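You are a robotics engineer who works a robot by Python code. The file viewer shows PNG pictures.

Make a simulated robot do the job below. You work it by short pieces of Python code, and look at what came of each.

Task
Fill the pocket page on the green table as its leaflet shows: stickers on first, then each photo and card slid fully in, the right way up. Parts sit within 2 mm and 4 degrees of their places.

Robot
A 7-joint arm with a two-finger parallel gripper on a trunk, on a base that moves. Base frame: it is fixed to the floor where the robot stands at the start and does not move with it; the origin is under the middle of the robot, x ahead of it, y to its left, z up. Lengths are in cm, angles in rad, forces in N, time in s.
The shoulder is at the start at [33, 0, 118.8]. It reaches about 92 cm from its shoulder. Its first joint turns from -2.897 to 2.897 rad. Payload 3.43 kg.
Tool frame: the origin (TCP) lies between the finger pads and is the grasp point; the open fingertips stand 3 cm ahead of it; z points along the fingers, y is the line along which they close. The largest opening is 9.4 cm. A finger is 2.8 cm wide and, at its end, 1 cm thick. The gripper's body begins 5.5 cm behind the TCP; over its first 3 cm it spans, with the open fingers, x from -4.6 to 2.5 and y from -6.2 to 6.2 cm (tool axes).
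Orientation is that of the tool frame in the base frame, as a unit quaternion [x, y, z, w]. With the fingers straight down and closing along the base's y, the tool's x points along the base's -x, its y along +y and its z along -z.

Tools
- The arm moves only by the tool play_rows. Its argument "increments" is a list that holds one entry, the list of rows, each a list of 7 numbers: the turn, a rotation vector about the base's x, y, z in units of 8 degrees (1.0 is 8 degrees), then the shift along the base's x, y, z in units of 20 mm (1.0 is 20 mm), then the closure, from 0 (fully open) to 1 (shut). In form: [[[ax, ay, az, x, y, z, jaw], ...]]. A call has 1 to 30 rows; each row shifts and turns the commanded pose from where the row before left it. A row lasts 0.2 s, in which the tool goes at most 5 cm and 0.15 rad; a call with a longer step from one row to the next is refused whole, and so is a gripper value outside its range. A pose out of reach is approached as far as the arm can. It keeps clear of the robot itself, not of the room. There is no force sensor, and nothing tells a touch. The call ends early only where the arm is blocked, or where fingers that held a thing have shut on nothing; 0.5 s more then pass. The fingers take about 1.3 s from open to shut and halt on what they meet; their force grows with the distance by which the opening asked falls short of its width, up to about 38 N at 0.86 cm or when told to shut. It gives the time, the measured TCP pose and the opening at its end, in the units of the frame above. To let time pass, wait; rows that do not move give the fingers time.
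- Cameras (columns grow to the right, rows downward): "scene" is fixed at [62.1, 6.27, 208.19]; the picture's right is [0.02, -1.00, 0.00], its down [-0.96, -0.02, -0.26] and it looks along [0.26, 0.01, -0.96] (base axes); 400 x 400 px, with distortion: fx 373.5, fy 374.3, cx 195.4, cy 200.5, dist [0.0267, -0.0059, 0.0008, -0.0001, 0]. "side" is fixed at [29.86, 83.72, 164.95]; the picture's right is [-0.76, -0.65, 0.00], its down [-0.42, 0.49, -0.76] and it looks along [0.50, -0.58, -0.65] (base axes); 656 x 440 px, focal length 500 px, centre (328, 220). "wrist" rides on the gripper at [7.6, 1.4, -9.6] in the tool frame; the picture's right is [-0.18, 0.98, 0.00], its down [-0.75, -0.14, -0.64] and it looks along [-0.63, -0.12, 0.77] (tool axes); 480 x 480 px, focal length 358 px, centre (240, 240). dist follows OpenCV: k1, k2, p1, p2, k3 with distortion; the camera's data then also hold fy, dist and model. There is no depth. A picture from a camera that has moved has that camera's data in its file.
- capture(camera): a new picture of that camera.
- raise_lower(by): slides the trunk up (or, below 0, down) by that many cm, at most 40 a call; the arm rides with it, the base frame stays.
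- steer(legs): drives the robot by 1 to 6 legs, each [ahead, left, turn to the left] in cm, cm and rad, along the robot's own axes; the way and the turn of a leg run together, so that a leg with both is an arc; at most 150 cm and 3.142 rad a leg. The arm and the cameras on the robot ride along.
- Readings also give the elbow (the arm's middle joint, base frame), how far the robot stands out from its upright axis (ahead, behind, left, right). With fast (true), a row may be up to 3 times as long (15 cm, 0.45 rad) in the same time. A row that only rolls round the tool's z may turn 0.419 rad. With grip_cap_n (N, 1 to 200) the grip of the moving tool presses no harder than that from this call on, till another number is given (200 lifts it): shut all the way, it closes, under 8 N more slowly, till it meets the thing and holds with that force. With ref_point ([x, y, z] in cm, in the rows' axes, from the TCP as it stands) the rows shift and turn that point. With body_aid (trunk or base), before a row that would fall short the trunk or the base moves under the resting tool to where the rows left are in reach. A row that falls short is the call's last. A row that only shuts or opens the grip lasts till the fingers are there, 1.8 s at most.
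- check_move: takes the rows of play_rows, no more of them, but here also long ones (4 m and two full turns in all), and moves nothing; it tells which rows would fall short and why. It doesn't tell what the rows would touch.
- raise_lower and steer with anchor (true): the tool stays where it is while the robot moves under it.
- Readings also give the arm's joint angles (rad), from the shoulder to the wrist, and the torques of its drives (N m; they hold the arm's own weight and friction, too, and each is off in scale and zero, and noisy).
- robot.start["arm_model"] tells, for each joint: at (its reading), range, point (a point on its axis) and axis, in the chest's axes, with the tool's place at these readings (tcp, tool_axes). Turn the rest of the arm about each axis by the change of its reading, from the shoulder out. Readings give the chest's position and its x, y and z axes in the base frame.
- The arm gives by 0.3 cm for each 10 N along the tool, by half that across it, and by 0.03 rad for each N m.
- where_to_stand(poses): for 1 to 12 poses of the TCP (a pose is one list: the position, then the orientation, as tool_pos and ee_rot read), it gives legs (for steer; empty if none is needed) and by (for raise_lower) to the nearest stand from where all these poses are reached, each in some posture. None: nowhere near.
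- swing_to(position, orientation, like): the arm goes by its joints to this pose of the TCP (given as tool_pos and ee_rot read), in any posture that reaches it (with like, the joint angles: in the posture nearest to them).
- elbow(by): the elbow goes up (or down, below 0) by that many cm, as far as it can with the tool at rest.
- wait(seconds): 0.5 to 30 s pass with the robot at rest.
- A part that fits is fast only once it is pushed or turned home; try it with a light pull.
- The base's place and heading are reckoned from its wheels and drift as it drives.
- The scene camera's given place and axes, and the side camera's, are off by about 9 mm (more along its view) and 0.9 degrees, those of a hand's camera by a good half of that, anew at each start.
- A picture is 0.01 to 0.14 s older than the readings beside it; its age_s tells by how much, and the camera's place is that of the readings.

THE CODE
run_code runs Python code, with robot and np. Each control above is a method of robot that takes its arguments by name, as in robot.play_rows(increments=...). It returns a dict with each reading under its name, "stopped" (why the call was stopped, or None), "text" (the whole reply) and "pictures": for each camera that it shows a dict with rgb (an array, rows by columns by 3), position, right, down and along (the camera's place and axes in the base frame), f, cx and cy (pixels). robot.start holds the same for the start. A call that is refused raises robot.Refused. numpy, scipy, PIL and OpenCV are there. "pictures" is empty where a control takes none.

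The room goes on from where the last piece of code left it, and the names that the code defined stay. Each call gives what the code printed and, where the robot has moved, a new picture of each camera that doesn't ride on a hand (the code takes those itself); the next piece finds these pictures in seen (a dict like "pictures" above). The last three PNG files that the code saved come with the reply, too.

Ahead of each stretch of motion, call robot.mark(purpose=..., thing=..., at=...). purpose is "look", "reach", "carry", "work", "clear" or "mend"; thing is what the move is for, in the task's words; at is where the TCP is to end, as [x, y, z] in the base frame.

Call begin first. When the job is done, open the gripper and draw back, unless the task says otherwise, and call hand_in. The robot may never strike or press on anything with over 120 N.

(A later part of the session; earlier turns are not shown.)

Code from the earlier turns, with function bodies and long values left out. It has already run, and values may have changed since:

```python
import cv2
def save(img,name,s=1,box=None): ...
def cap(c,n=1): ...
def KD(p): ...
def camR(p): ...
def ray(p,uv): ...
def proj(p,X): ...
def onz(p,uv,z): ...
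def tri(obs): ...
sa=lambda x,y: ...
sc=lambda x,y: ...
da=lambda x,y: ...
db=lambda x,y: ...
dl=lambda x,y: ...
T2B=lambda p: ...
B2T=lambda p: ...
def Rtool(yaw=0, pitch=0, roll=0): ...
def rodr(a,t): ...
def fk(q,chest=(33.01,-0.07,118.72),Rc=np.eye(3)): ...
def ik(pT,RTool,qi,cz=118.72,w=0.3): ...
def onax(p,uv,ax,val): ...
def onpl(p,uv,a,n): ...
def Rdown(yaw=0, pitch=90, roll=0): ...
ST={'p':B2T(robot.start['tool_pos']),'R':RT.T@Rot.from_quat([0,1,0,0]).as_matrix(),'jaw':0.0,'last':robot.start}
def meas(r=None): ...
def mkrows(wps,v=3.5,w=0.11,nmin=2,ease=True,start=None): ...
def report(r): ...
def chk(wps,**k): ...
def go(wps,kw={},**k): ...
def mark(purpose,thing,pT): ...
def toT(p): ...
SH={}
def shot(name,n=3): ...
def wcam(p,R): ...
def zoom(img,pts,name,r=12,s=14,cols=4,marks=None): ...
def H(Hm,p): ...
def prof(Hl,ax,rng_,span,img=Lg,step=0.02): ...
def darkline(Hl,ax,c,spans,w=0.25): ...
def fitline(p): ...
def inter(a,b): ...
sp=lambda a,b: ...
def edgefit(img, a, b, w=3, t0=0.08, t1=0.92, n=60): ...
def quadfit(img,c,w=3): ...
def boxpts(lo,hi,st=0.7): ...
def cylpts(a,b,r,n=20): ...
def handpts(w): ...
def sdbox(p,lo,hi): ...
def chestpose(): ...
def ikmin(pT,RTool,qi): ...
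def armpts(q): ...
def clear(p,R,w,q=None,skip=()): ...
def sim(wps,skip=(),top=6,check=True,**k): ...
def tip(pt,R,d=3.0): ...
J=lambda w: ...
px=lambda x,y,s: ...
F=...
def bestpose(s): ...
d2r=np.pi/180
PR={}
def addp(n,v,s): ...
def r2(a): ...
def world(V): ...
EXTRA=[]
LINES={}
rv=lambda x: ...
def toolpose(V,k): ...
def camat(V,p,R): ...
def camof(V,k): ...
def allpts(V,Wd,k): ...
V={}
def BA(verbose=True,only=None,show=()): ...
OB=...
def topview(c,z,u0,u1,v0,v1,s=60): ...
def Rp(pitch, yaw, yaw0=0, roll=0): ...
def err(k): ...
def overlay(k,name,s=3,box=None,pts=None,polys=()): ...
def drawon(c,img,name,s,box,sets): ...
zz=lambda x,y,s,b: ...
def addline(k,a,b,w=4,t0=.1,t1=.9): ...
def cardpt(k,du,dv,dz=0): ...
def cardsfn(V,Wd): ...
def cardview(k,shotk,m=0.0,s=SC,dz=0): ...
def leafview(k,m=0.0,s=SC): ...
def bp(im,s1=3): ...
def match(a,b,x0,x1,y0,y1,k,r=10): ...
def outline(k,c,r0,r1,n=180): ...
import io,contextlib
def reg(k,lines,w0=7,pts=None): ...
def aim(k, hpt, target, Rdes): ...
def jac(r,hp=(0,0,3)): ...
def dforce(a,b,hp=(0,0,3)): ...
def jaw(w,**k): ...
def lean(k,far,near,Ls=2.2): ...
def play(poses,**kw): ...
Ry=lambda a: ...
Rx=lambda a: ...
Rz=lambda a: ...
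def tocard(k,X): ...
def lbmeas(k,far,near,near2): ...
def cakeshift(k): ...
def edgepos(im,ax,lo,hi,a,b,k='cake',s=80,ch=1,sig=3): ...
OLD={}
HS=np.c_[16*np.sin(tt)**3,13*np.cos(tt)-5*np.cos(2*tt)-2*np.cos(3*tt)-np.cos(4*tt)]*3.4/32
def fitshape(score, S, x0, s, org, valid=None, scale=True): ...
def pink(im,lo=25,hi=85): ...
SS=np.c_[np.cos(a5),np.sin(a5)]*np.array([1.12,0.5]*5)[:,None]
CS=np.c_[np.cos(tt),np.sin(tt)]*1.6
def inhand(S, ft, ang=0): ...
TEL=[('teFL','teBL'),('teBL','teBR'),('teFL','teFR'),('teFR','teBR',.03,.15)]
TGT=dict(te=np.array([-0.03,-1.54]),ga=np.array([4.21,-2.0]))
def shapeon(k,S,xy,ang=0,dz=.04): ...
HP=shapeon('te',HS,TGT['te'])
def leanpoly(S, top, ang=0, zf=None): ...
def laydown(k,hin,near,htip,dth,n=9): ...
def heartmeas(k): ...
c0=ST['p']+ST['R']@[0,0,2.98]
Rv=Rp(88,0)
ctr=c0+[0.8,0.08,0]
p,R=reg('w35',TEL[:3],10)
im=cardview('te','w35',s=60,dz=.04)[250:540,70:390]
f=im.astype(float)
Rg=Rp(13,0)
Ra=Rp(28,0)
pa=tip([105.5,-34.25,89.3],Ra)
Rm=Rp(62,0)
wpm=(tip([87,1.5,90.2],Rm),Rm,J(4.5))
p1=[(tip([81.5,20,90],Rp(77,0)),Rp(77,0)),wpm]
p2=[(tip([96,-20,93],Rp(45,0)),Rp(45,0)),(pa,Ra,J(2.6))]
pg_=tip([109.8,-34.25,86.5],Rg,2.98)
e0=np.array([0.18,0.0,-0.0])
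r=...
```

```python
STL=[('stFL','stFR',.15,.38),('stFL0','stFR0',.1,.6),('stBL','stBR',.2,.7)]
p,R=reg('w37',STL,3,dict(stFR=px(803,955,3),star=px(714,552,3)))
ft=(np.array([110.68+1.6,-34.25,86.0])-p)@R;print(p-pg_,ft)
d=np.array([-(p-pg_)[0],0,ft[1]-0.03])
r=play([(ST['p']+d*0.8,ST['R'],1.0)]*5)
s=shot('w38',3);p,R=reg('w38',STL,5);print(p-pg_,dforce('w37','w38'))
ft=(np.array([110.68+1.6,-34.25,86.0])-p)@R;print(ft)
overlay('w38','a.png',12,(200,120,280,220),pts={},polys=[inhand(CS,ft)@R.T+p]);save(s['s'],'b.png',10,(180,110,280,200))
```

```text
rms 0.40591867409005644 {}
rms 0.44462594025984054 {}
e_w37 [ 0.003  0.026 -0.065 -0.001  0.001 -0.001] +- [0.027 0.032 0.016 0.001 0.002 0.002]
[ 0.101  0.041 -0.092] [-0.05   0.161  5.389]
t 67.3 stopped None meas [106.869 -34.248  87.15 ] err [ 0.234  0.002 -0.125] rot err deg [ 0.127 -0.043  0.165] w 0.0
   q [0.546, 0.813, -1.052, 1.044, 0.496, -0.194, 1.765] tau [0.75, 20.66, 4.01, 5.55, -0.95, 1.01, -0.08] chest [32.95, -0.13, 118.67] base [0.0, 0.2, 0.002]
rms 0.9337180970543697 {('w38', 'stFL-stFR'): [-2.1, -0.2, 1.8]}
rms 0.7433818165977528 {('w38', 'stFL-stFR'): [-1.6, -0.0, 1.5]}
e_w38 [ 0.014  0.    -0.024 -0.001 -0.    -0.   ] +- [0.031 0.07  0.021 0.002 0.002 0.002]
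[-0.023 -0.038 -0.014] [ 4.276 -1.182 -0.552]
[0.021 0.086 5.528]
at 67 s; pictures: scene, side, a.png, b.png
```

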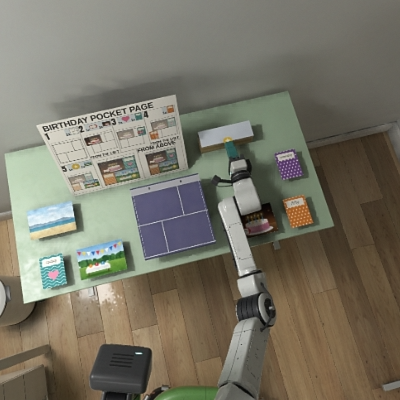

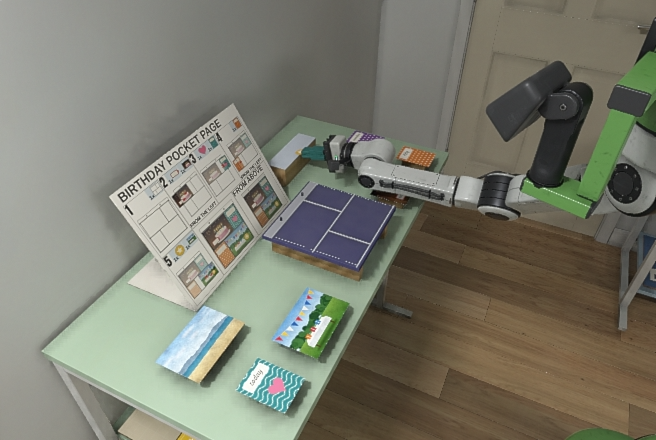

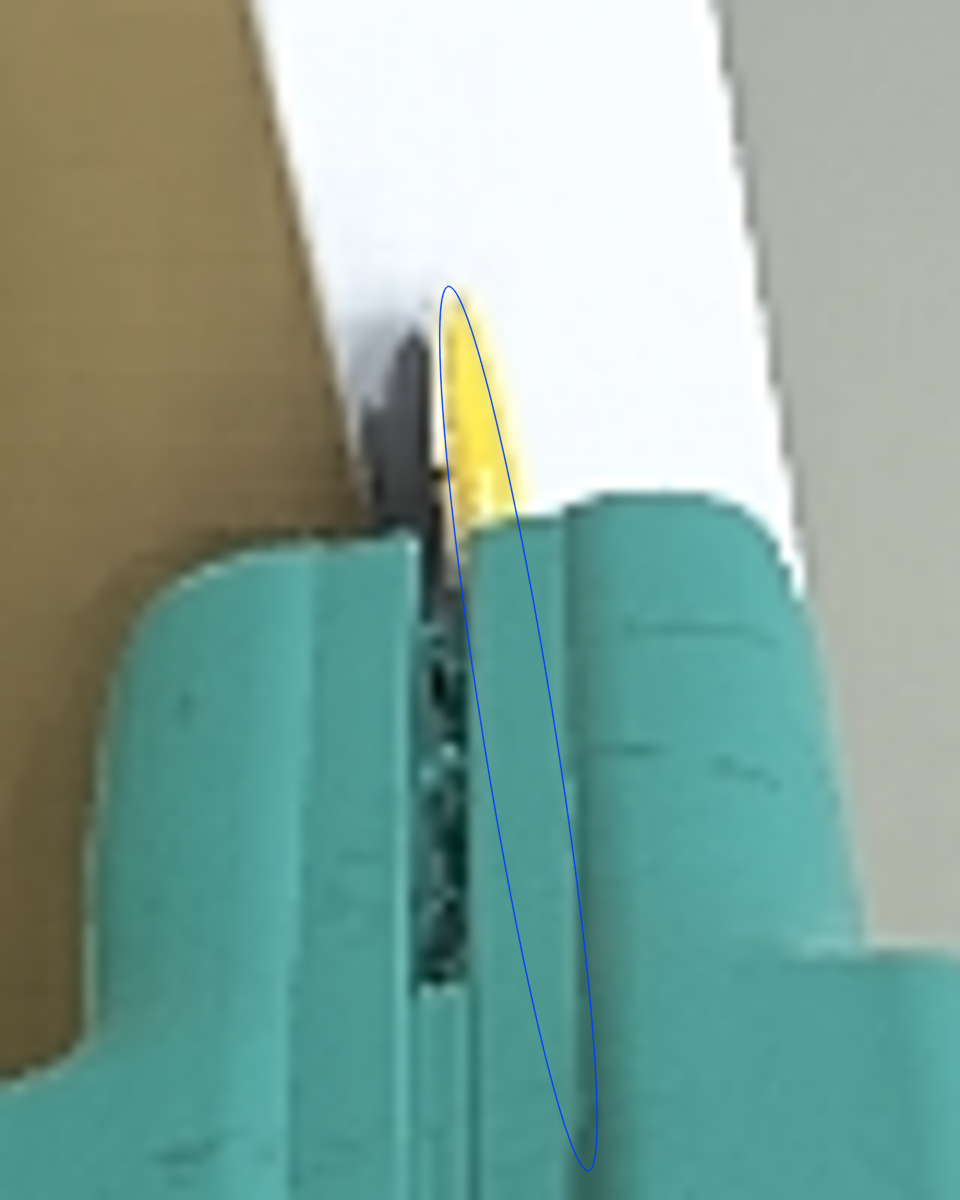

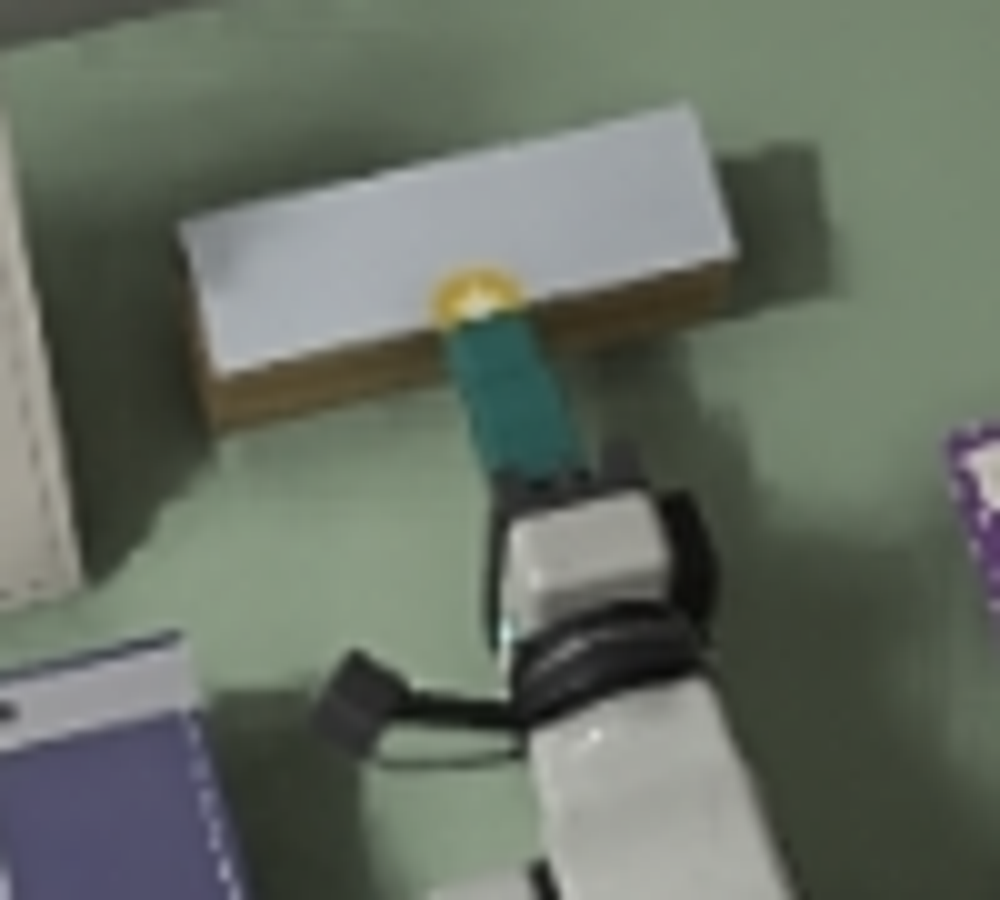

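```python
for k in ['w37','w38']: OLD[k]=LINES.pop(k,None);PR.pop('e_'+k,None);F.pop(k,None)
hfoot=np.array([0.0,0,5.53]);foot=cardpt('ga',-2.0+1.6+0.2,-4.21,0.09);Rpl=Rp(60,0,np.degrees(V['ga'][2]));ppl=foot-Rpl@hfoot
path=[(ST['p']+[0,0,0.8],Rg,None,0.6),(ST['p']+[-3,0.5,4.5],Rp(19,0),None,2.2),([88,-13,96.5],Rp(48,0)),(ppl+[0.5,-4,6],Rp(59,0)),(ppl+[0,0,1.3],Rpl,None,2)]
sim(path,v=4.5)
rows,pp,RR=mkrows(path,v=4.5);print('sticker clearance',min(sdbox((pp+RR.apply(hfoot)),*OB['board'])))
mark('carry','star sticker',ppl)
r=go(path,v=4.5)
s=shot('w39',3);overlay('w39','a.png',3)
```

```text
22 rows; end q [ 0.15  0.74 -1.44  2.12  0.29 -1.93  2.8 ] ik err 0.01
   [(('flo', 'stblock'), (1.15, 0)), (('fup', 'stblock'), (1.24, 0)), (('wrist', 'cake'), (3.03, 0)), (('flo', 'garden'), (3.04, 21)), (('fore', 'cake'), (3.28, 0)), (('fore', 'board'), (3.38, 0))]
22 rows: every row is in reach
sticker clearance 3.5198046874103963
t 72.1 stopped None meas [78.063 12.365 89.53 ] err [ 0.139 -0.014 -0.111] rot err deg [-0.007  0.243 -0.172] w 0.0
   q [0.136, 0.71, -1.417, 2.107, 0.265, -1.93, 2.772] tau [0.72, 12.43, 5.01, 4.05, -1.23, 0.3, -0.17] chest [32.95, -0.12, 118.66] base [0.0, 0.2, 0.002]
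at 72 s; pictures: scene, side, a.png
```

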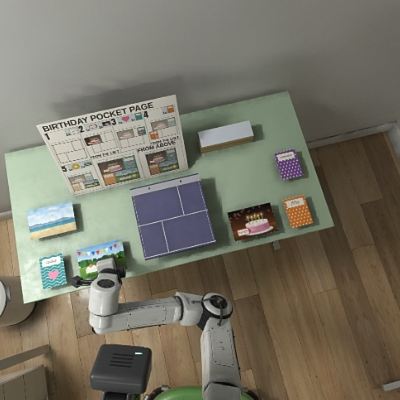

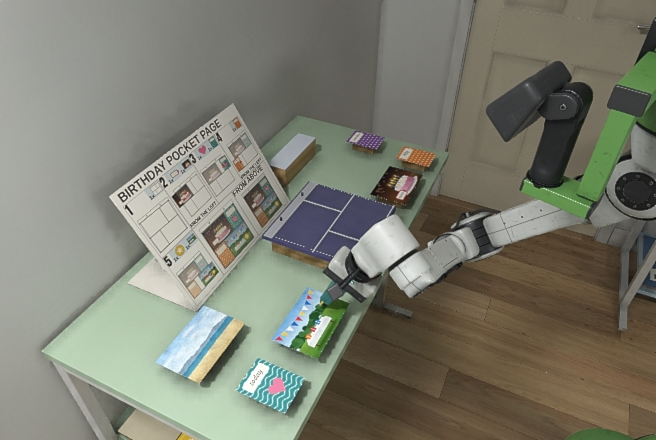

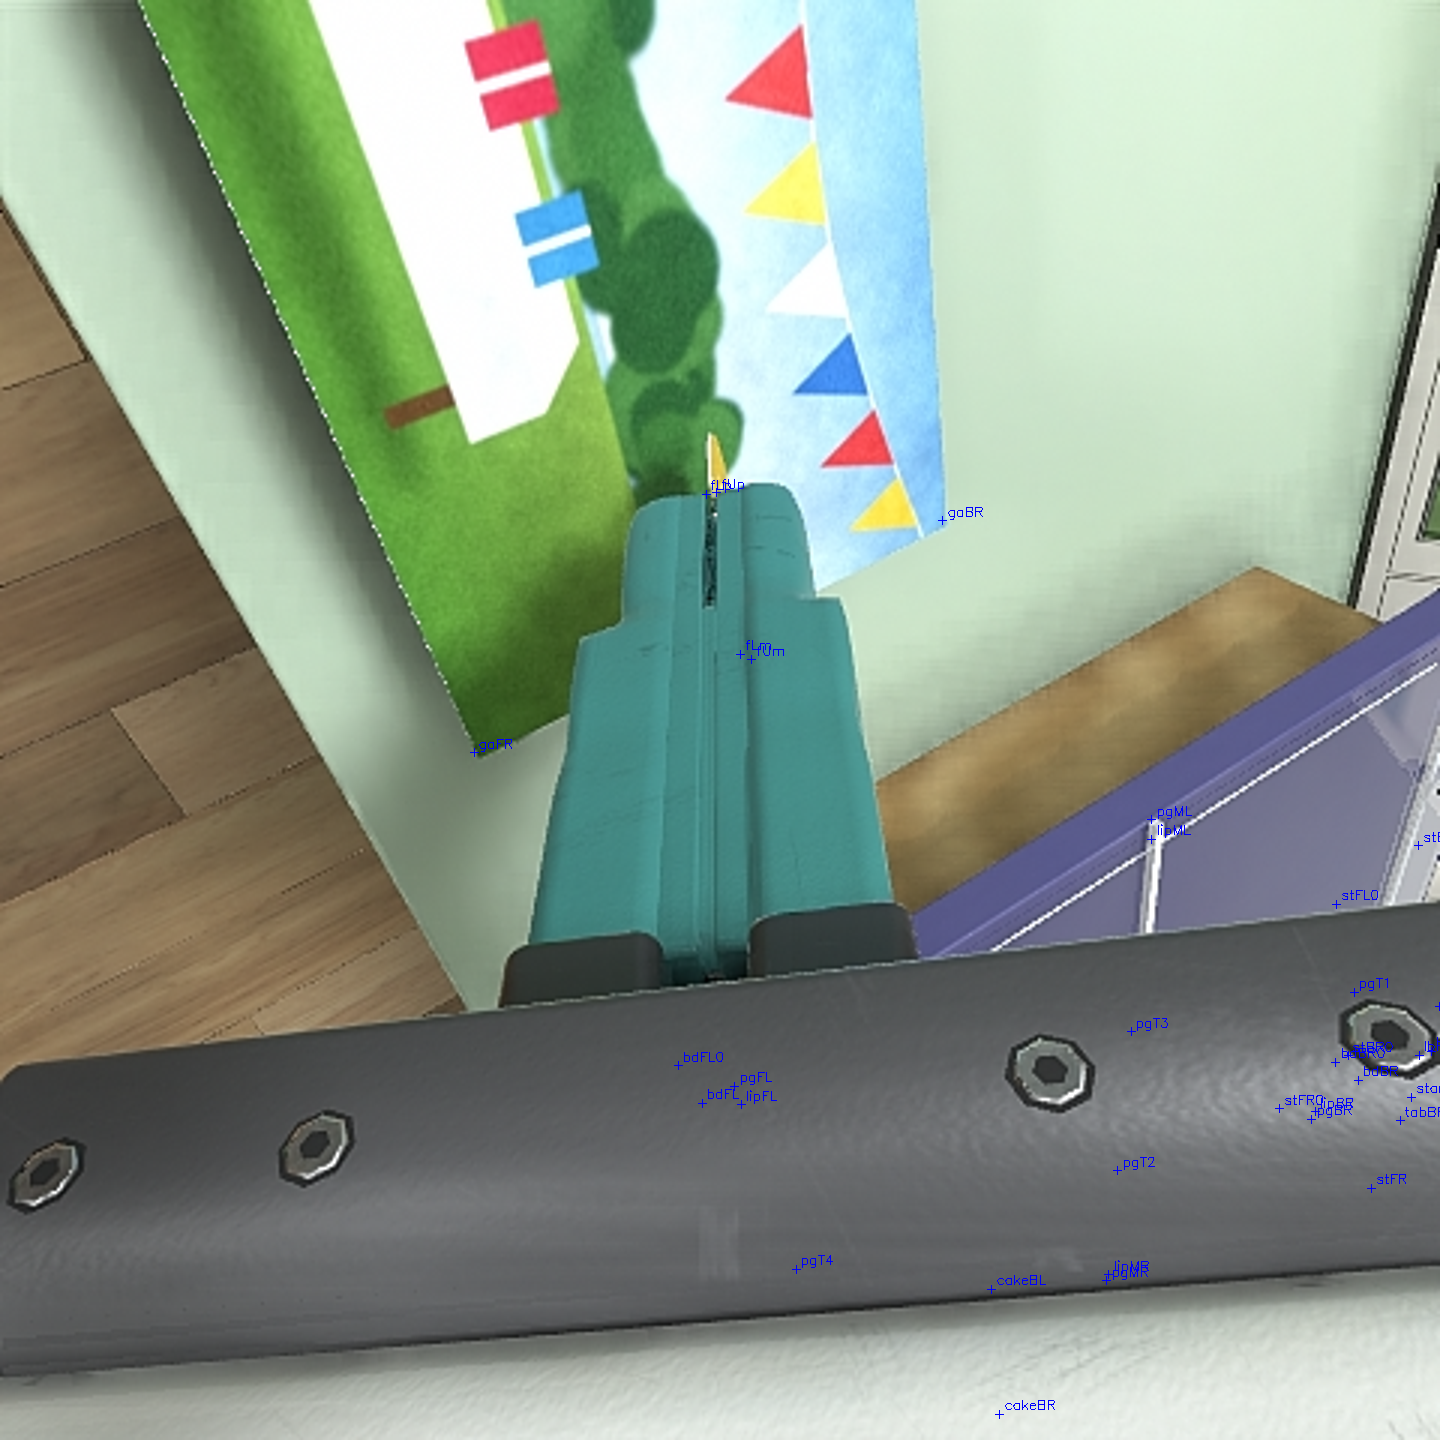

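```python
F['w39']=dict(gaFR=px(480,759,3),gaBR=px(946,527,3),pgML=px(1156,822,3))
F['w36']=dict(pgML=(226.9,147.3),pgT3=(254.2,271),bdBL0=(416,58.7),bdBL=(431.7,61.2),pgBL=(398.3,75.8),lfH=px(1384,671,3),stFL=px(1337,875,3))
BA(False)
GAL=[('gaFL','gaFR',.45,.95),('gaBL','gaBR',.5,.95),('gaFR','gaBR',.02,.12),('gaBR','gaFR',.06,.25)]
for l in GAL: addline('w39',l[0],l[1],2.5,*l[2:])
addline('w36','bdFL0','bdBL0',3,.12,.95);addline('w39','bdFL0','bdBL0',3,.27,.9)
BA(False,show=['he','ga','zc','csz','e_w39','e_w36','pg','pgg'])
a_,b2=cardview('ga','w39'),leafview('ga')
for reg_ in [(-1.5,2.3,-4.5,-0.5),(0,6.5,1.5,4.6),(-1,4,-0.2,1.8)]: print('ga',reg_,match(bp(a_),bp(b2),*reg_,'ga'))
p,R=toolpose(V,'w39');foot=cardpt('ga',-2.0+1.6+0.2,-4.21,0.09);print(p+R@hfoot-foot)
overlay('w39','a.png',12,(200,120,280,190),pts={},polys=[inhand(CS,hfoot)@R.T+p])
save(SH['w39']['w'],'b.png',14,(345,240,430,315))
```

```text
rms 0.3133392902646793 {('w2', 'star'): [-1.4, -0.4]}
w39 gaFL gaFR [-0.94 -0.78 -0.61]
w39 gaBL gaBR [0.42 0.28 0.13]
w39 gaFR gaBR [0.36 0.27 0.18]
w39 gaBR gaFR [0.28 0.18 0.07]
w36 bdFL0 bdBL0 [-1.97 -1.37 -0.77]
w39 bdFL0 bdBL0 [-1.58 -1.6  -1.61]
rms 0.3142988690509332 {('w2', 'star'): [-1.4, -0.4]}
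he [ 0.421 -0.069 -0.039 -0.002 -0.002 -0.   ] +- [0.038 0.02  0.06  0.001 0.001 0.001]
zc [83.472] +- [0.06]
ga [80.91  16.537  0.003] +- [0.051 0.055 0.002]
pg [88.023 -9.398  0.004 87.55 ] +- [0.047 0.034 0.001 0.055]
pgg [11.806 10.58   3.739  0.583  0.015  0.102 11.21  13.037  1.122] +- [0.025 0.028 0.035 0.026 0.106 0.033 0.037 0.052 0.034]
csz [15.218 10.148  7.633] +- [0.032 0.023 0.025]
e_w39 [ 0.012  0.047 -0.073 -0.     0.    -0.   ] +- [0.041 0.049 0.036 0.002 0.002 0.002]
e_w36 [-0.093 -0.012 -0.027 -0.     0.     0.001] +- [0.041 0.045 0.044 0.002 0.002 0.001]
ga (-1.5, 2.3, -4.5, -0.5) [ 0.083 -0.036  0.917]
ga (0, 6.5, 1.5, 4.6) [0.061 0.008 0.884]
ga (-1, 4, -0.2, 1.8) [ 0.061 -0.005  0.974]
[0.214 0.016 1.099]
at 72 s; pictures: a.png, b.png
```

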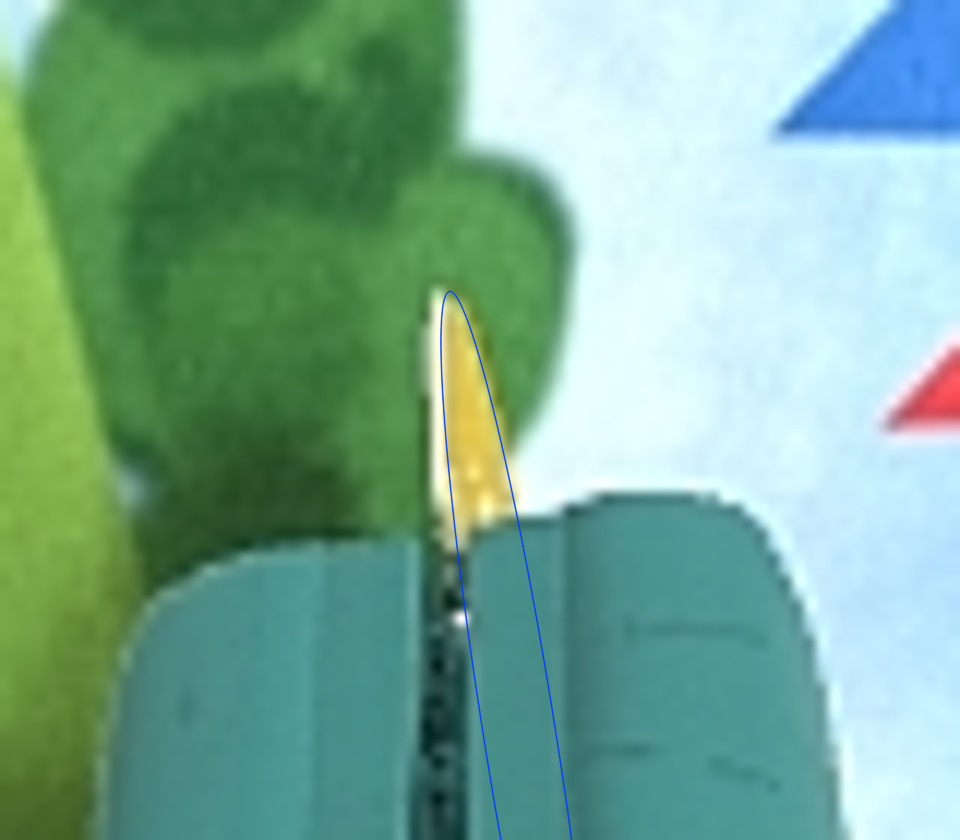

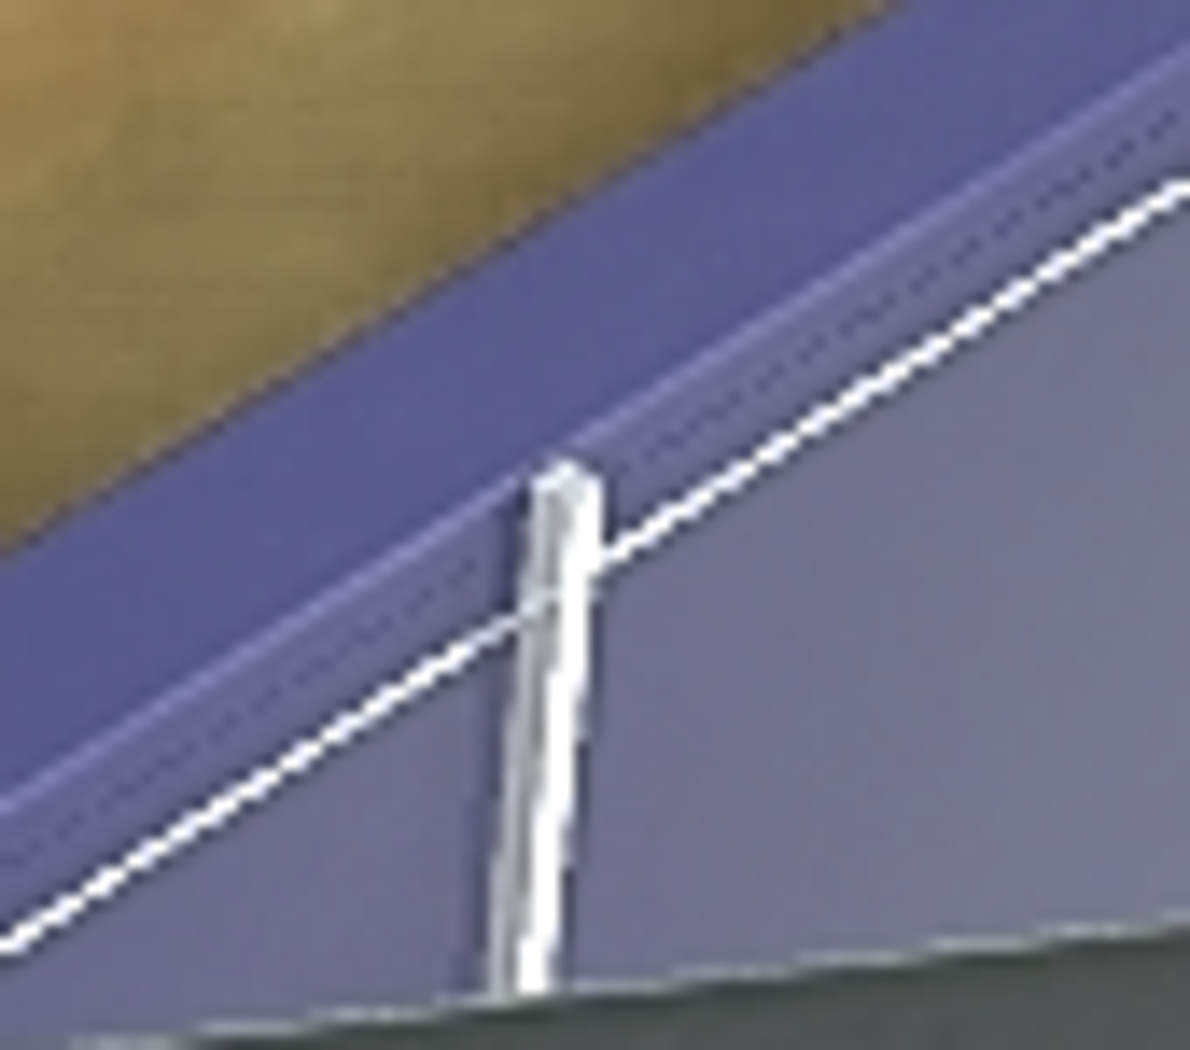

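```python
TGT['ga']=np.array([4.20,-2.01]);SP=shapeon('ga',CS,TGT['ga']);SP2=shapeon('ga',SS,TGT['ga'])
foot=cardpt('ga',-2.01+1.6+0.15,-4.20,0.08)
pc,Rc=aim('w39',hfoot,foot,Rpl)
r=go([(pc,Rc)],v=0.5)
s=shot('w40',2);p,R=reg('w40',GAL);e=p+R@hfoot-foot;print(e,dforce('w39','w40'))
if abs(e[2])<0.12:
    r=jaw(2.1)
    s=shot('w41',2);p,R=reg('w41',GAL[:3])
    hin=np.array([0.0,-1.05,5.53-3.2])
    def leanstar(top,ang=0):
        a=leanpoly(np.r_[CS,SS],top,ang);return [a[:len(CS)],a[len(CS):]]
    overlay('w41','a.png',9,(150,100,300,230),pts={},polys=[SP]+leanstar(p+R@hin))
```

```text
t 73.4 stopped None meas [77.76  12.354 88.35 ] err [ 0.13  -0.003 -0.171] rot err deg [-0.206 -0.21  -0.27 ] w 0.0
   q [0.155, 0.684, -1.449, 2.101, 0.225, -1.906, 2.765] tau [0.06, 11.78, 4.89, 4.03, -1.29, 0.22, -0.1] chest [32.95, -0.12, 118.66] base [0.0, 0.2, 0.002]
rms 0.2987268432687037 {}
rms 0.10406913007821768 {}
e_w40 [ 0.054 -0.049 -0.021 -0.001  0.001  0.   ] +- [0.015 0.031 0.029 0.002 0.002 0.001]
[-0.001 -0.01   0.001] [ 0.677  0.128 -0.358]
t 74.4 stopped None meas [77.855 12.401 88.42 ] err [ 0.225  0.044 -0.101] rot err deg [-0.206 -0.21  -0.27 ] w 2.11
   q [0.154, 0.686, -1.447, 2.101, 0.227, -1.908, 2.765] tau [0.05, 12.3, 5.2, 4.39, -1.34, 0.29, -0.06] chest [32.95, -0.12, 118.66] base [0.0, 0.2, 0.002]
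rms 1.6494033700800517 {('w41', 'gaFR-gaBR'): [3.4, -0.1, -3.5]}
rms 0.5043772393586236 {}
e_w41 [-0.024 -0.05  -0.064 -0.001  0.001  0.   ] +- [0.016 0.035 0.029 0.002 0.002 0.002]
at 75 s; pictures: scene, side, a.png
```

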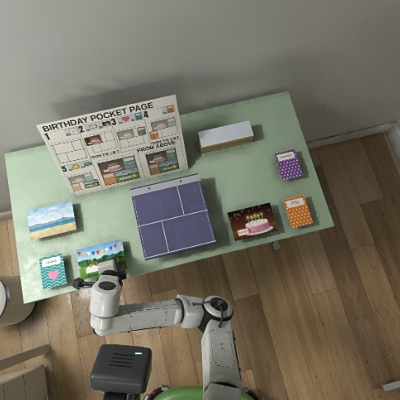

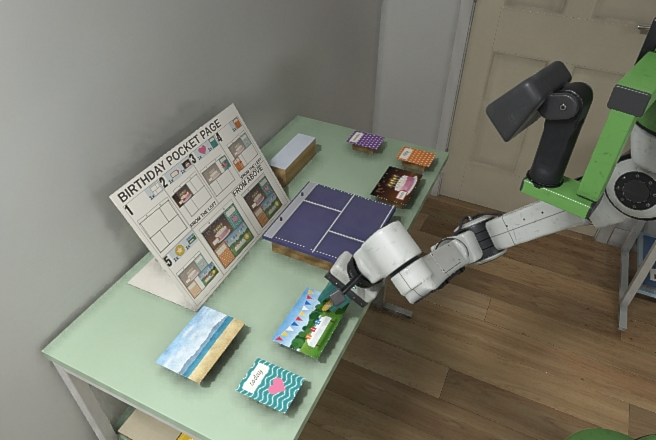

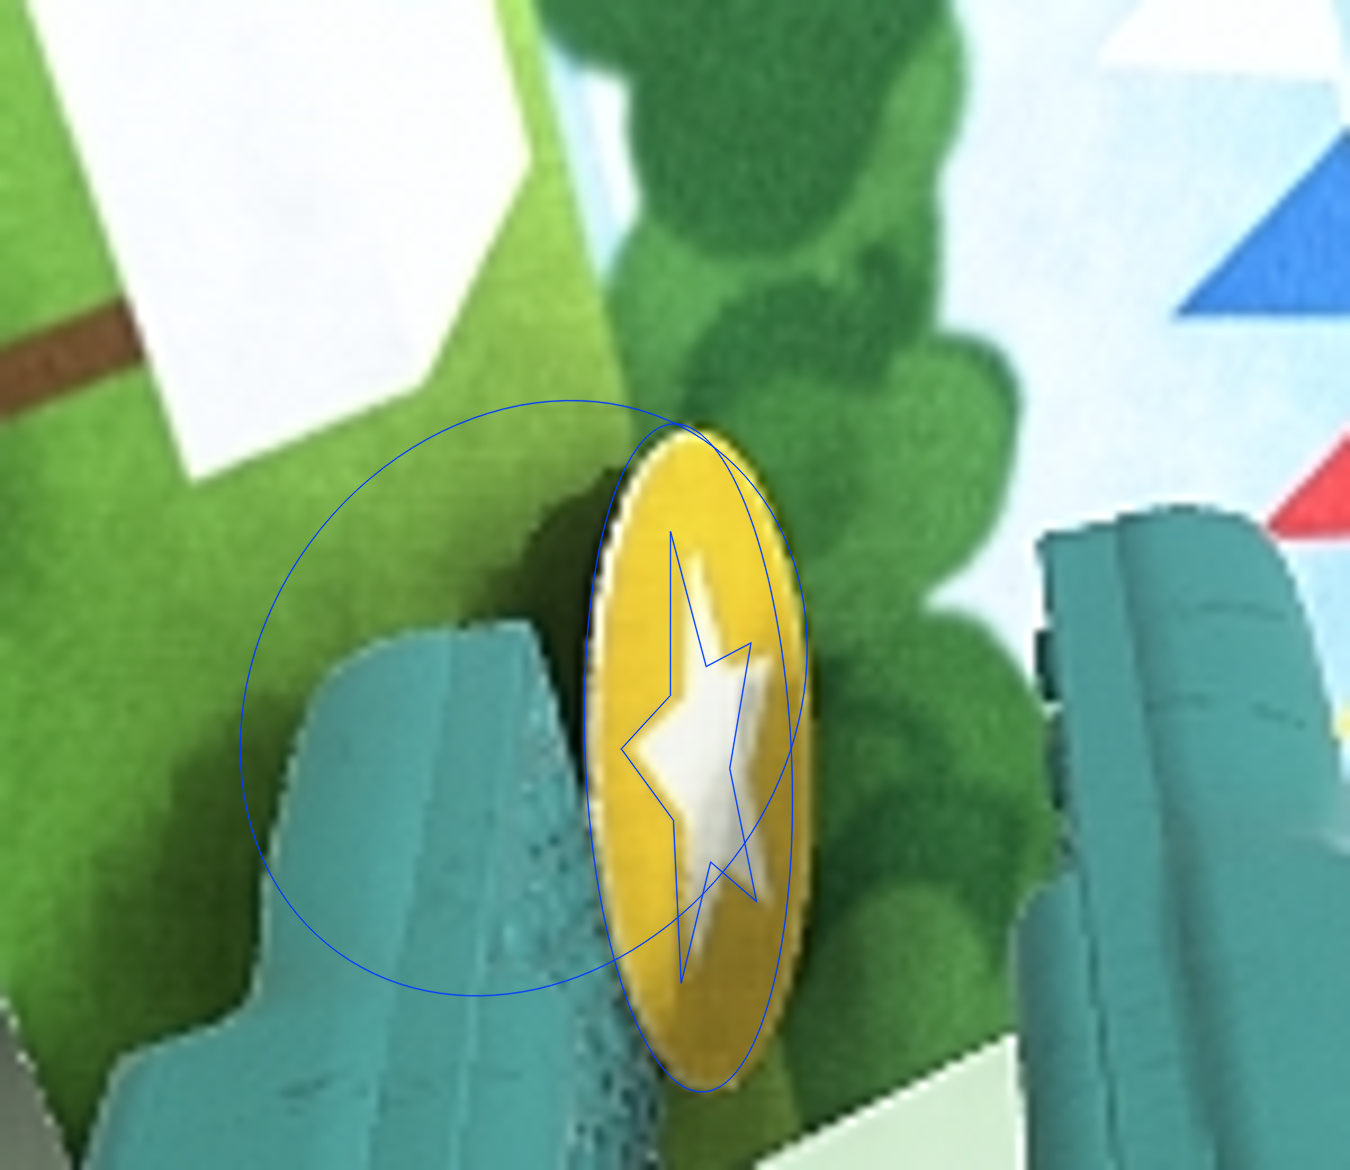

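```python
GREF=bp(cardview('ga','w39'),2)
GPT=[(1.9,-3.2),(1.9,-1.7),(3.6,3.0),(5.3,3.3),(6.4,3.7),(2.2,2.8),(2.9,0.9),(1.5,0.6)]
def gfn(V,Wd):
    for i,(x,y) in enumerate(GPT): Wd['gaP%d'%i]=np.r_[V['ga'][:2]+r2(V['ga'][2])@[y,-x],V['zc']]
EXTRA.append(gfn)
def regga(k):
    addp('e_'+k,np.zeros(6),[.15,.15,.07]+[.15*d2r]*2+[.4*d2r]);V['e_'+k]=np.zeros(6);LINES.pop(k,None)
    for it in range(2):
        b2=bp(cardview('ga',k),2);c=camof(V,k);f={}
        for i,(x,y) in enumerate(GPT):
            m=match(GREF,b2,x-.8,x+.8,y-.8,y+.8,'ga',14);uv=proj(c,cardpt('ga',y+m[1],-x-m[0]))[0]
            if m[2]>0.9 and uv.min()>20: f['gaP%d'%i]=uv
        F[k]=f
        if it:
            with contextlib.redirect_stdout(io.StringIO()): addline(k,'gaBL','gaBR',2.5,.62,.95)
        BA(False,only=(['e_'+k],[k]),show=['e_'+k]*it)
    print(list(f));return toolpose(V,k)
p,R=regga('w41')
near=cardpt('ga',-2.01-1.6,-4.2)
r=laydown('w41',hin,near+[0.13,0,0],0.5,30)
s=shot('w42',3);p,R=regga('w42');print(p+R@hin-near)
overlay('w42','a.png',9,(150,100,300,230),pts={},polys=[SP]+leanstar(p+R@hin))
```

```text
rms 0.08745288705334262 {}
rms 0.10329381405793166 {}
e_w41 [-0.032 -0.072 -0.059 -0.     0.001 -0.001] +- [0.022 0.024 0.039 0.002 0.002 0.002]
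['gaP0', 'gaP1', 'gaP2', 'gaP3', 'gaP4', 'gaP5', 'gaP6', 'gaP7']
[78.469 12.362 85.301] [77.444 12.326 83.972]
t 76.6 stopped None meas [78.397 12.337 86.94 ] err [ 0.161  0.016 -0.134] rot err deg [-0.144 -0.115 -0.203] w 2.11
   q [0.052, 0.85, -1.234, 1.876, 0.899, -2.016, 2.836] tau [0.34, 16.93, 6.73, 3.45, -0.86, 0.01, -0.15] chest [32.95, -0.12, 118.64] base [0.0, 0.2, 0.002]
rms 0.07978629908508357 {}
rms 0.12481290902649686 {}
e_w42 [-0.006 -0.02   0.026  0.     0.    -0.001] +- [0.012 0.018 0.029 0.002 0.002 0.002]
['gaP0', 'gaP1', 'gaP2', 'gaP3', 'gaP4', 'gaP5', 'gaP6', 'gaP7']
[ 0.081 -0.019  1.113]
at 77 s; pictures: scene, side, a.png
```

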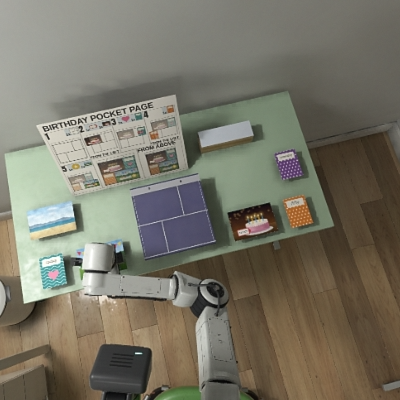

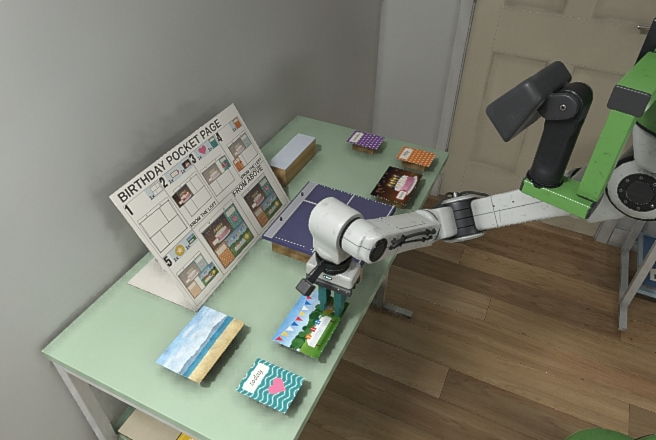

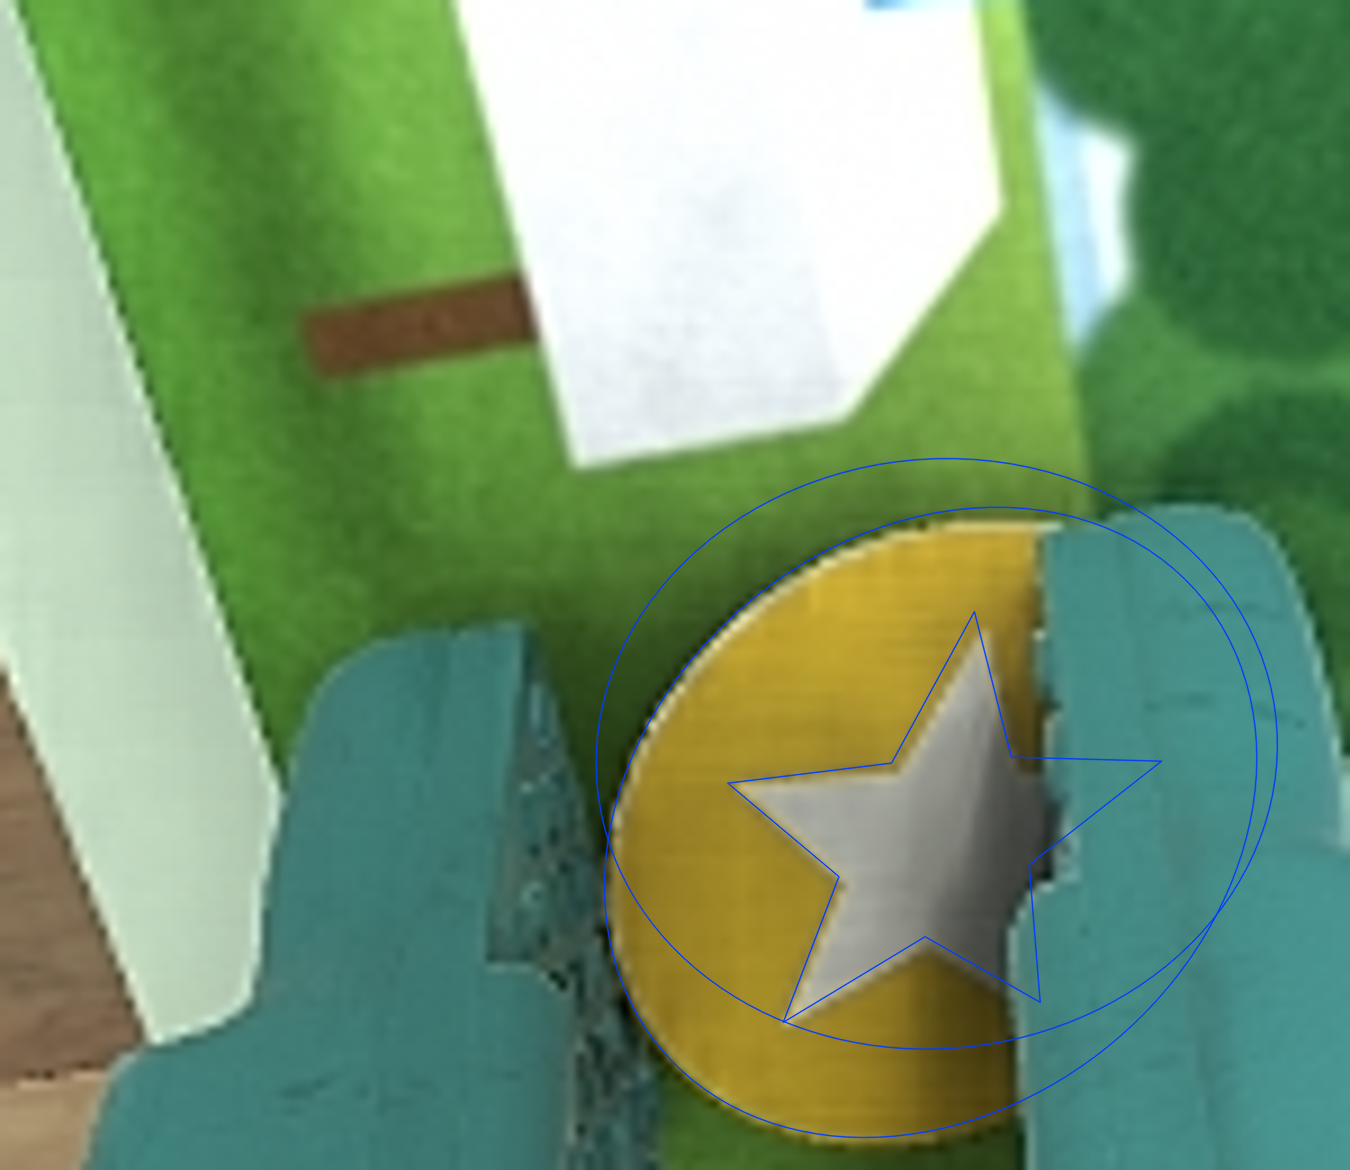

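```python
p0=ST['p'].copy();R0=ST['R'];j=ST['jaw']
r=play([(p0+[0.06,0.07,0.0],R0,j),(p0+[0.06,0.07,-0.08],R0,j),(p0+[0.06,0.07,-0.19],R0,j)])
s=shot('w43',3);p,R=regga('w43');print(p+R@hin-near,dforce('w42','w43'))
overlay('w43','a.png',9,(150,100,300,230),pts={},polys=[SP]+leanstar(p+R@hin))
```

```text
t 77.4 stopped None meas [78.485 12.354 86.83 ] err [ 0.189 -0.037 -0.054] rot err deg [ 0.017 -0.136 -0.111] w 2.12
   q [0.051, 0.848, -1.234, 1.871, 0.897, -2.012, 2.833] tau [0.36, 15.57, 5.75, 3.89, -1.02, 0.01, -0.08] chest [32.95, -0.12, 118.64] base [0.0, 0.2, 0.002]
rms 0.07740637891132539 {}
rms 0.15755991992272161 {}
e_w43 [-0.041 -0.009 -0.024 -0.001  0.001  0.001] +- [0.012 0.018 0.029 0.002 0.002 0.002]
['gaP0', 'gaP1', 'gaP2', 'gaP3', 'gaP4', 'gaP5', 'gaP6', 'gaP7']
[0.126 0.031 0.959] [-0.582  0.064  1.924]
at 78 s; pictures: scene, side, a.png
```

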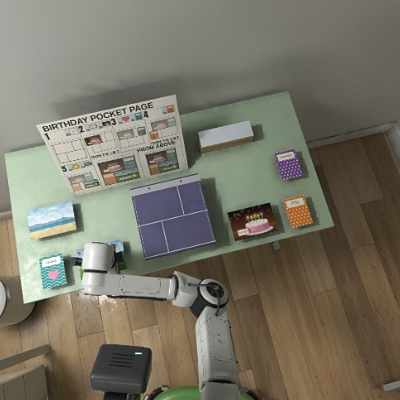

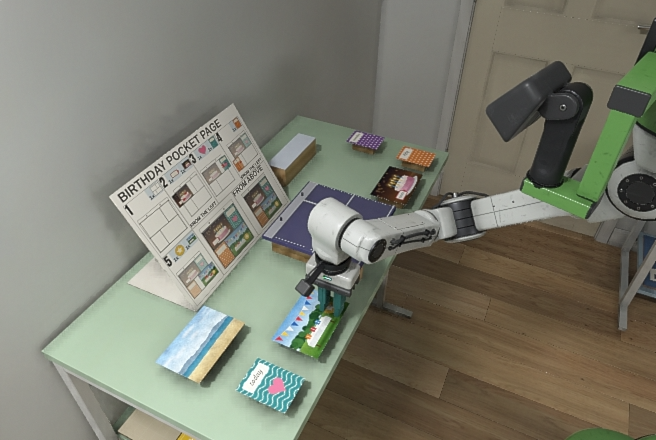

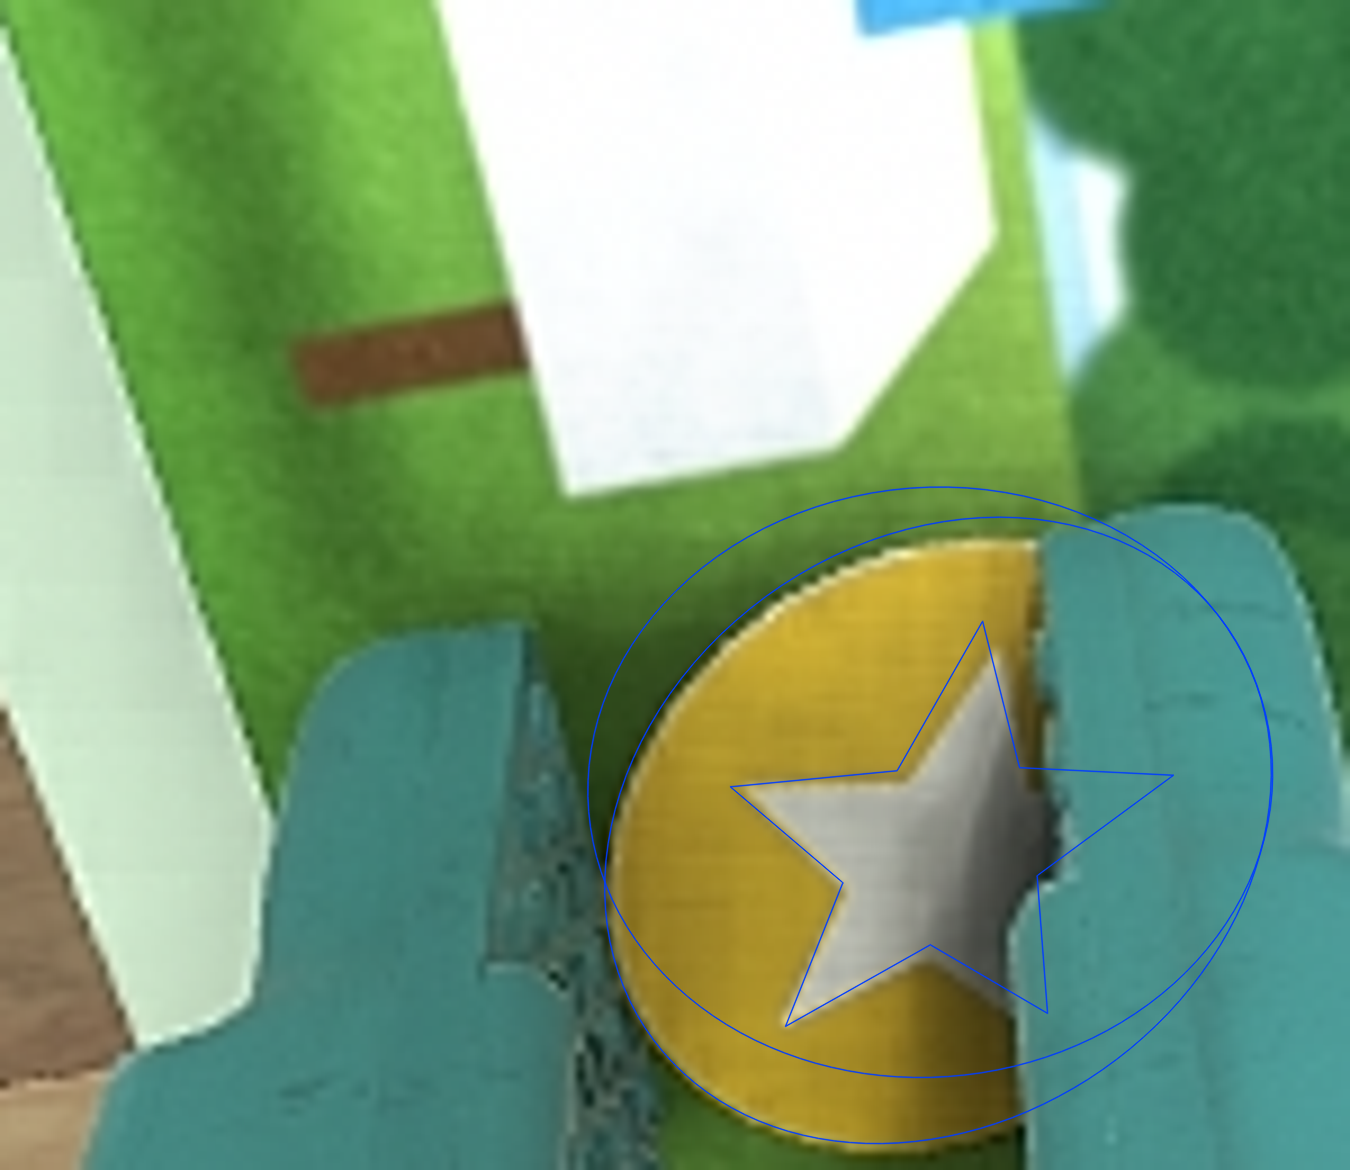

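```python
def starfit(k,flat=False):
    p,R=toolpose(V,k);c=camof(V,k);s_=60;xs=(np.arange(260)+.5)/s_-2.17;X,Y=np.meshgrid(xs,-xs)
    if flat: top=cardpt('ga',-2.01-1.6,-4.2);ph=0
    else: top=p+R@hin;ph=np.arcsin((top[2]-V['zc'][0]-.05)/3.2)
    y=Y.ravel()+1.6;Pw=top+np.c_[y*np.cos(ph),-X.ravel(),-y*np.sin(ph)+.04]@Rz(np.degrees(V['ga'][2])).T
    uv=proj(c,Pw).reshape(260,260,2).astype(np.float32);im=cv2.remap(np.clip(c['rgb'],0,255).astype(np.uint8),uv[...,0],uv[...,1],cv2.INTER_CUBIC);f=im.astype(float)
    lim=proj(c,p+R@[1.38,SH[k]['r']['gripper_width']/2,2.95])[0,0]-0.5
    sc_=np.clip((f[...,2]/(f[...,0]+1)-0.3)/0.6,0,1);valid=((np.hypot(X,Y)<1.35)&(uv[...,0]<lim)).astype(np.float32)
    x=fitshape(sc_,SS,[0,0,0,1],s_,(-2.17,2.17),valid);print(k,x,'centre err',top+[(1.6+x[1])*np.cos(ph),-x[0],0]-cardpt('ga',-2.01,-4.2));return im
save(np.hstack([starfit(k) for k in ['w41','w42','w43']]),'a.png',1.7)
```

```text
w41 [ 0.118  0.169 -2.887  1.043] centre err [ 0.435 -0.085  2.389]
w42 [ 0.041  0.011 -2.137  0.995] centre err [ 0.    -0.066  1.113]
w43 [ 0.06   0.003 -4.335  0.987] centre err [ 0.063 -0.034  0.959]
at 78 s; pictures: a.png
```

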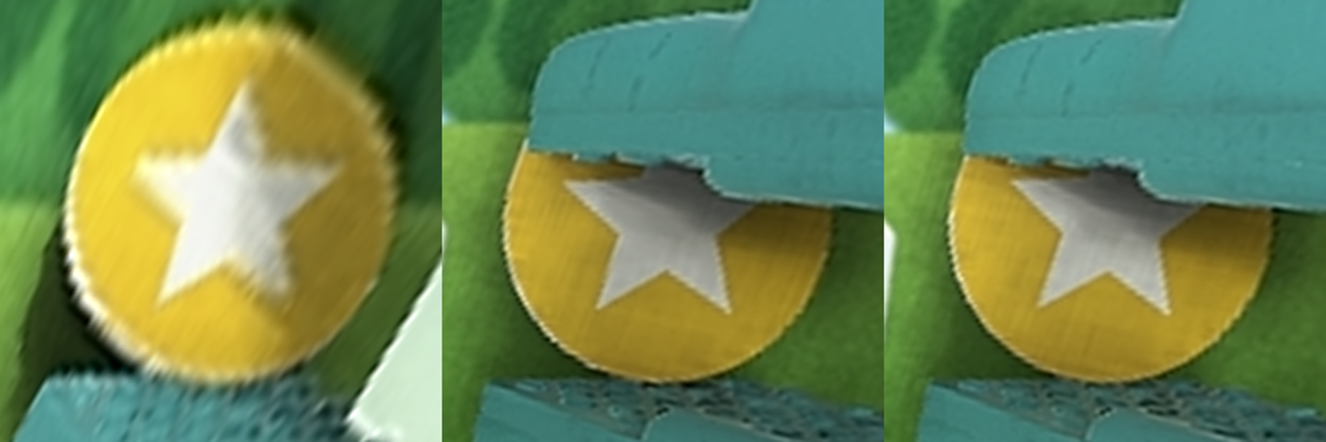

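```python
def hingemove(steps):
    h0=ST['p']+ST['R']@hin;R0=ST['R'];return play([(h0+np.array(d)-Rz(a)@R0@hin,Rz(a)@R0,ST['jaw']) for d,a in steps])
r=hingemove([([0,0,0.12],0.5),([0,-0.03,0.19],2.5),([0,-0.06,0.19],4)])
s=shot('w44',3);p,R=regga('w44');print(p+R@hin-near,dforce('w42','w44'))
save(starfit('w44'),'a.png',2.5)
```

```text
t 78.4 stopped None meas [78.32  12.472 86.95 ] err [ 0.026  0.068 -0.124] rot err deg [-0.163 -0.291 -0.101] w 2.12
   q [0.08, 0.909, -1.307, 1.881, 0.962, -1.96, 2.813] tau [0.41, 15.8, 6.84, 3.43, -0.75, 0.15, -0.16] chest [32.95, -0.13, 118.68] base [0.0, 0.2, 0.002]
rms 0.0650644098856583 {}
rms 0.14878338024566115 {}
e_w44 [ 0.002 -0.01  -0.042  0.     0.001  0.   ] +- [0.013 0.019 0.03  0.002 0.002 0.002]
['gaP0', 'gaP1', 'gaP2', 'gaP3', 'gaP4', 'gaP5', 'gaP6', 'gaP7']
[0.054 0.089 1.09 ] [-0.029 -0.567  1.17 ]
w44 [ 0.069  0.018 -3.038  1.004] centre err [-0.015  0.015  1.09 ]
at 78 s; pictures: scene, side, a.png
```

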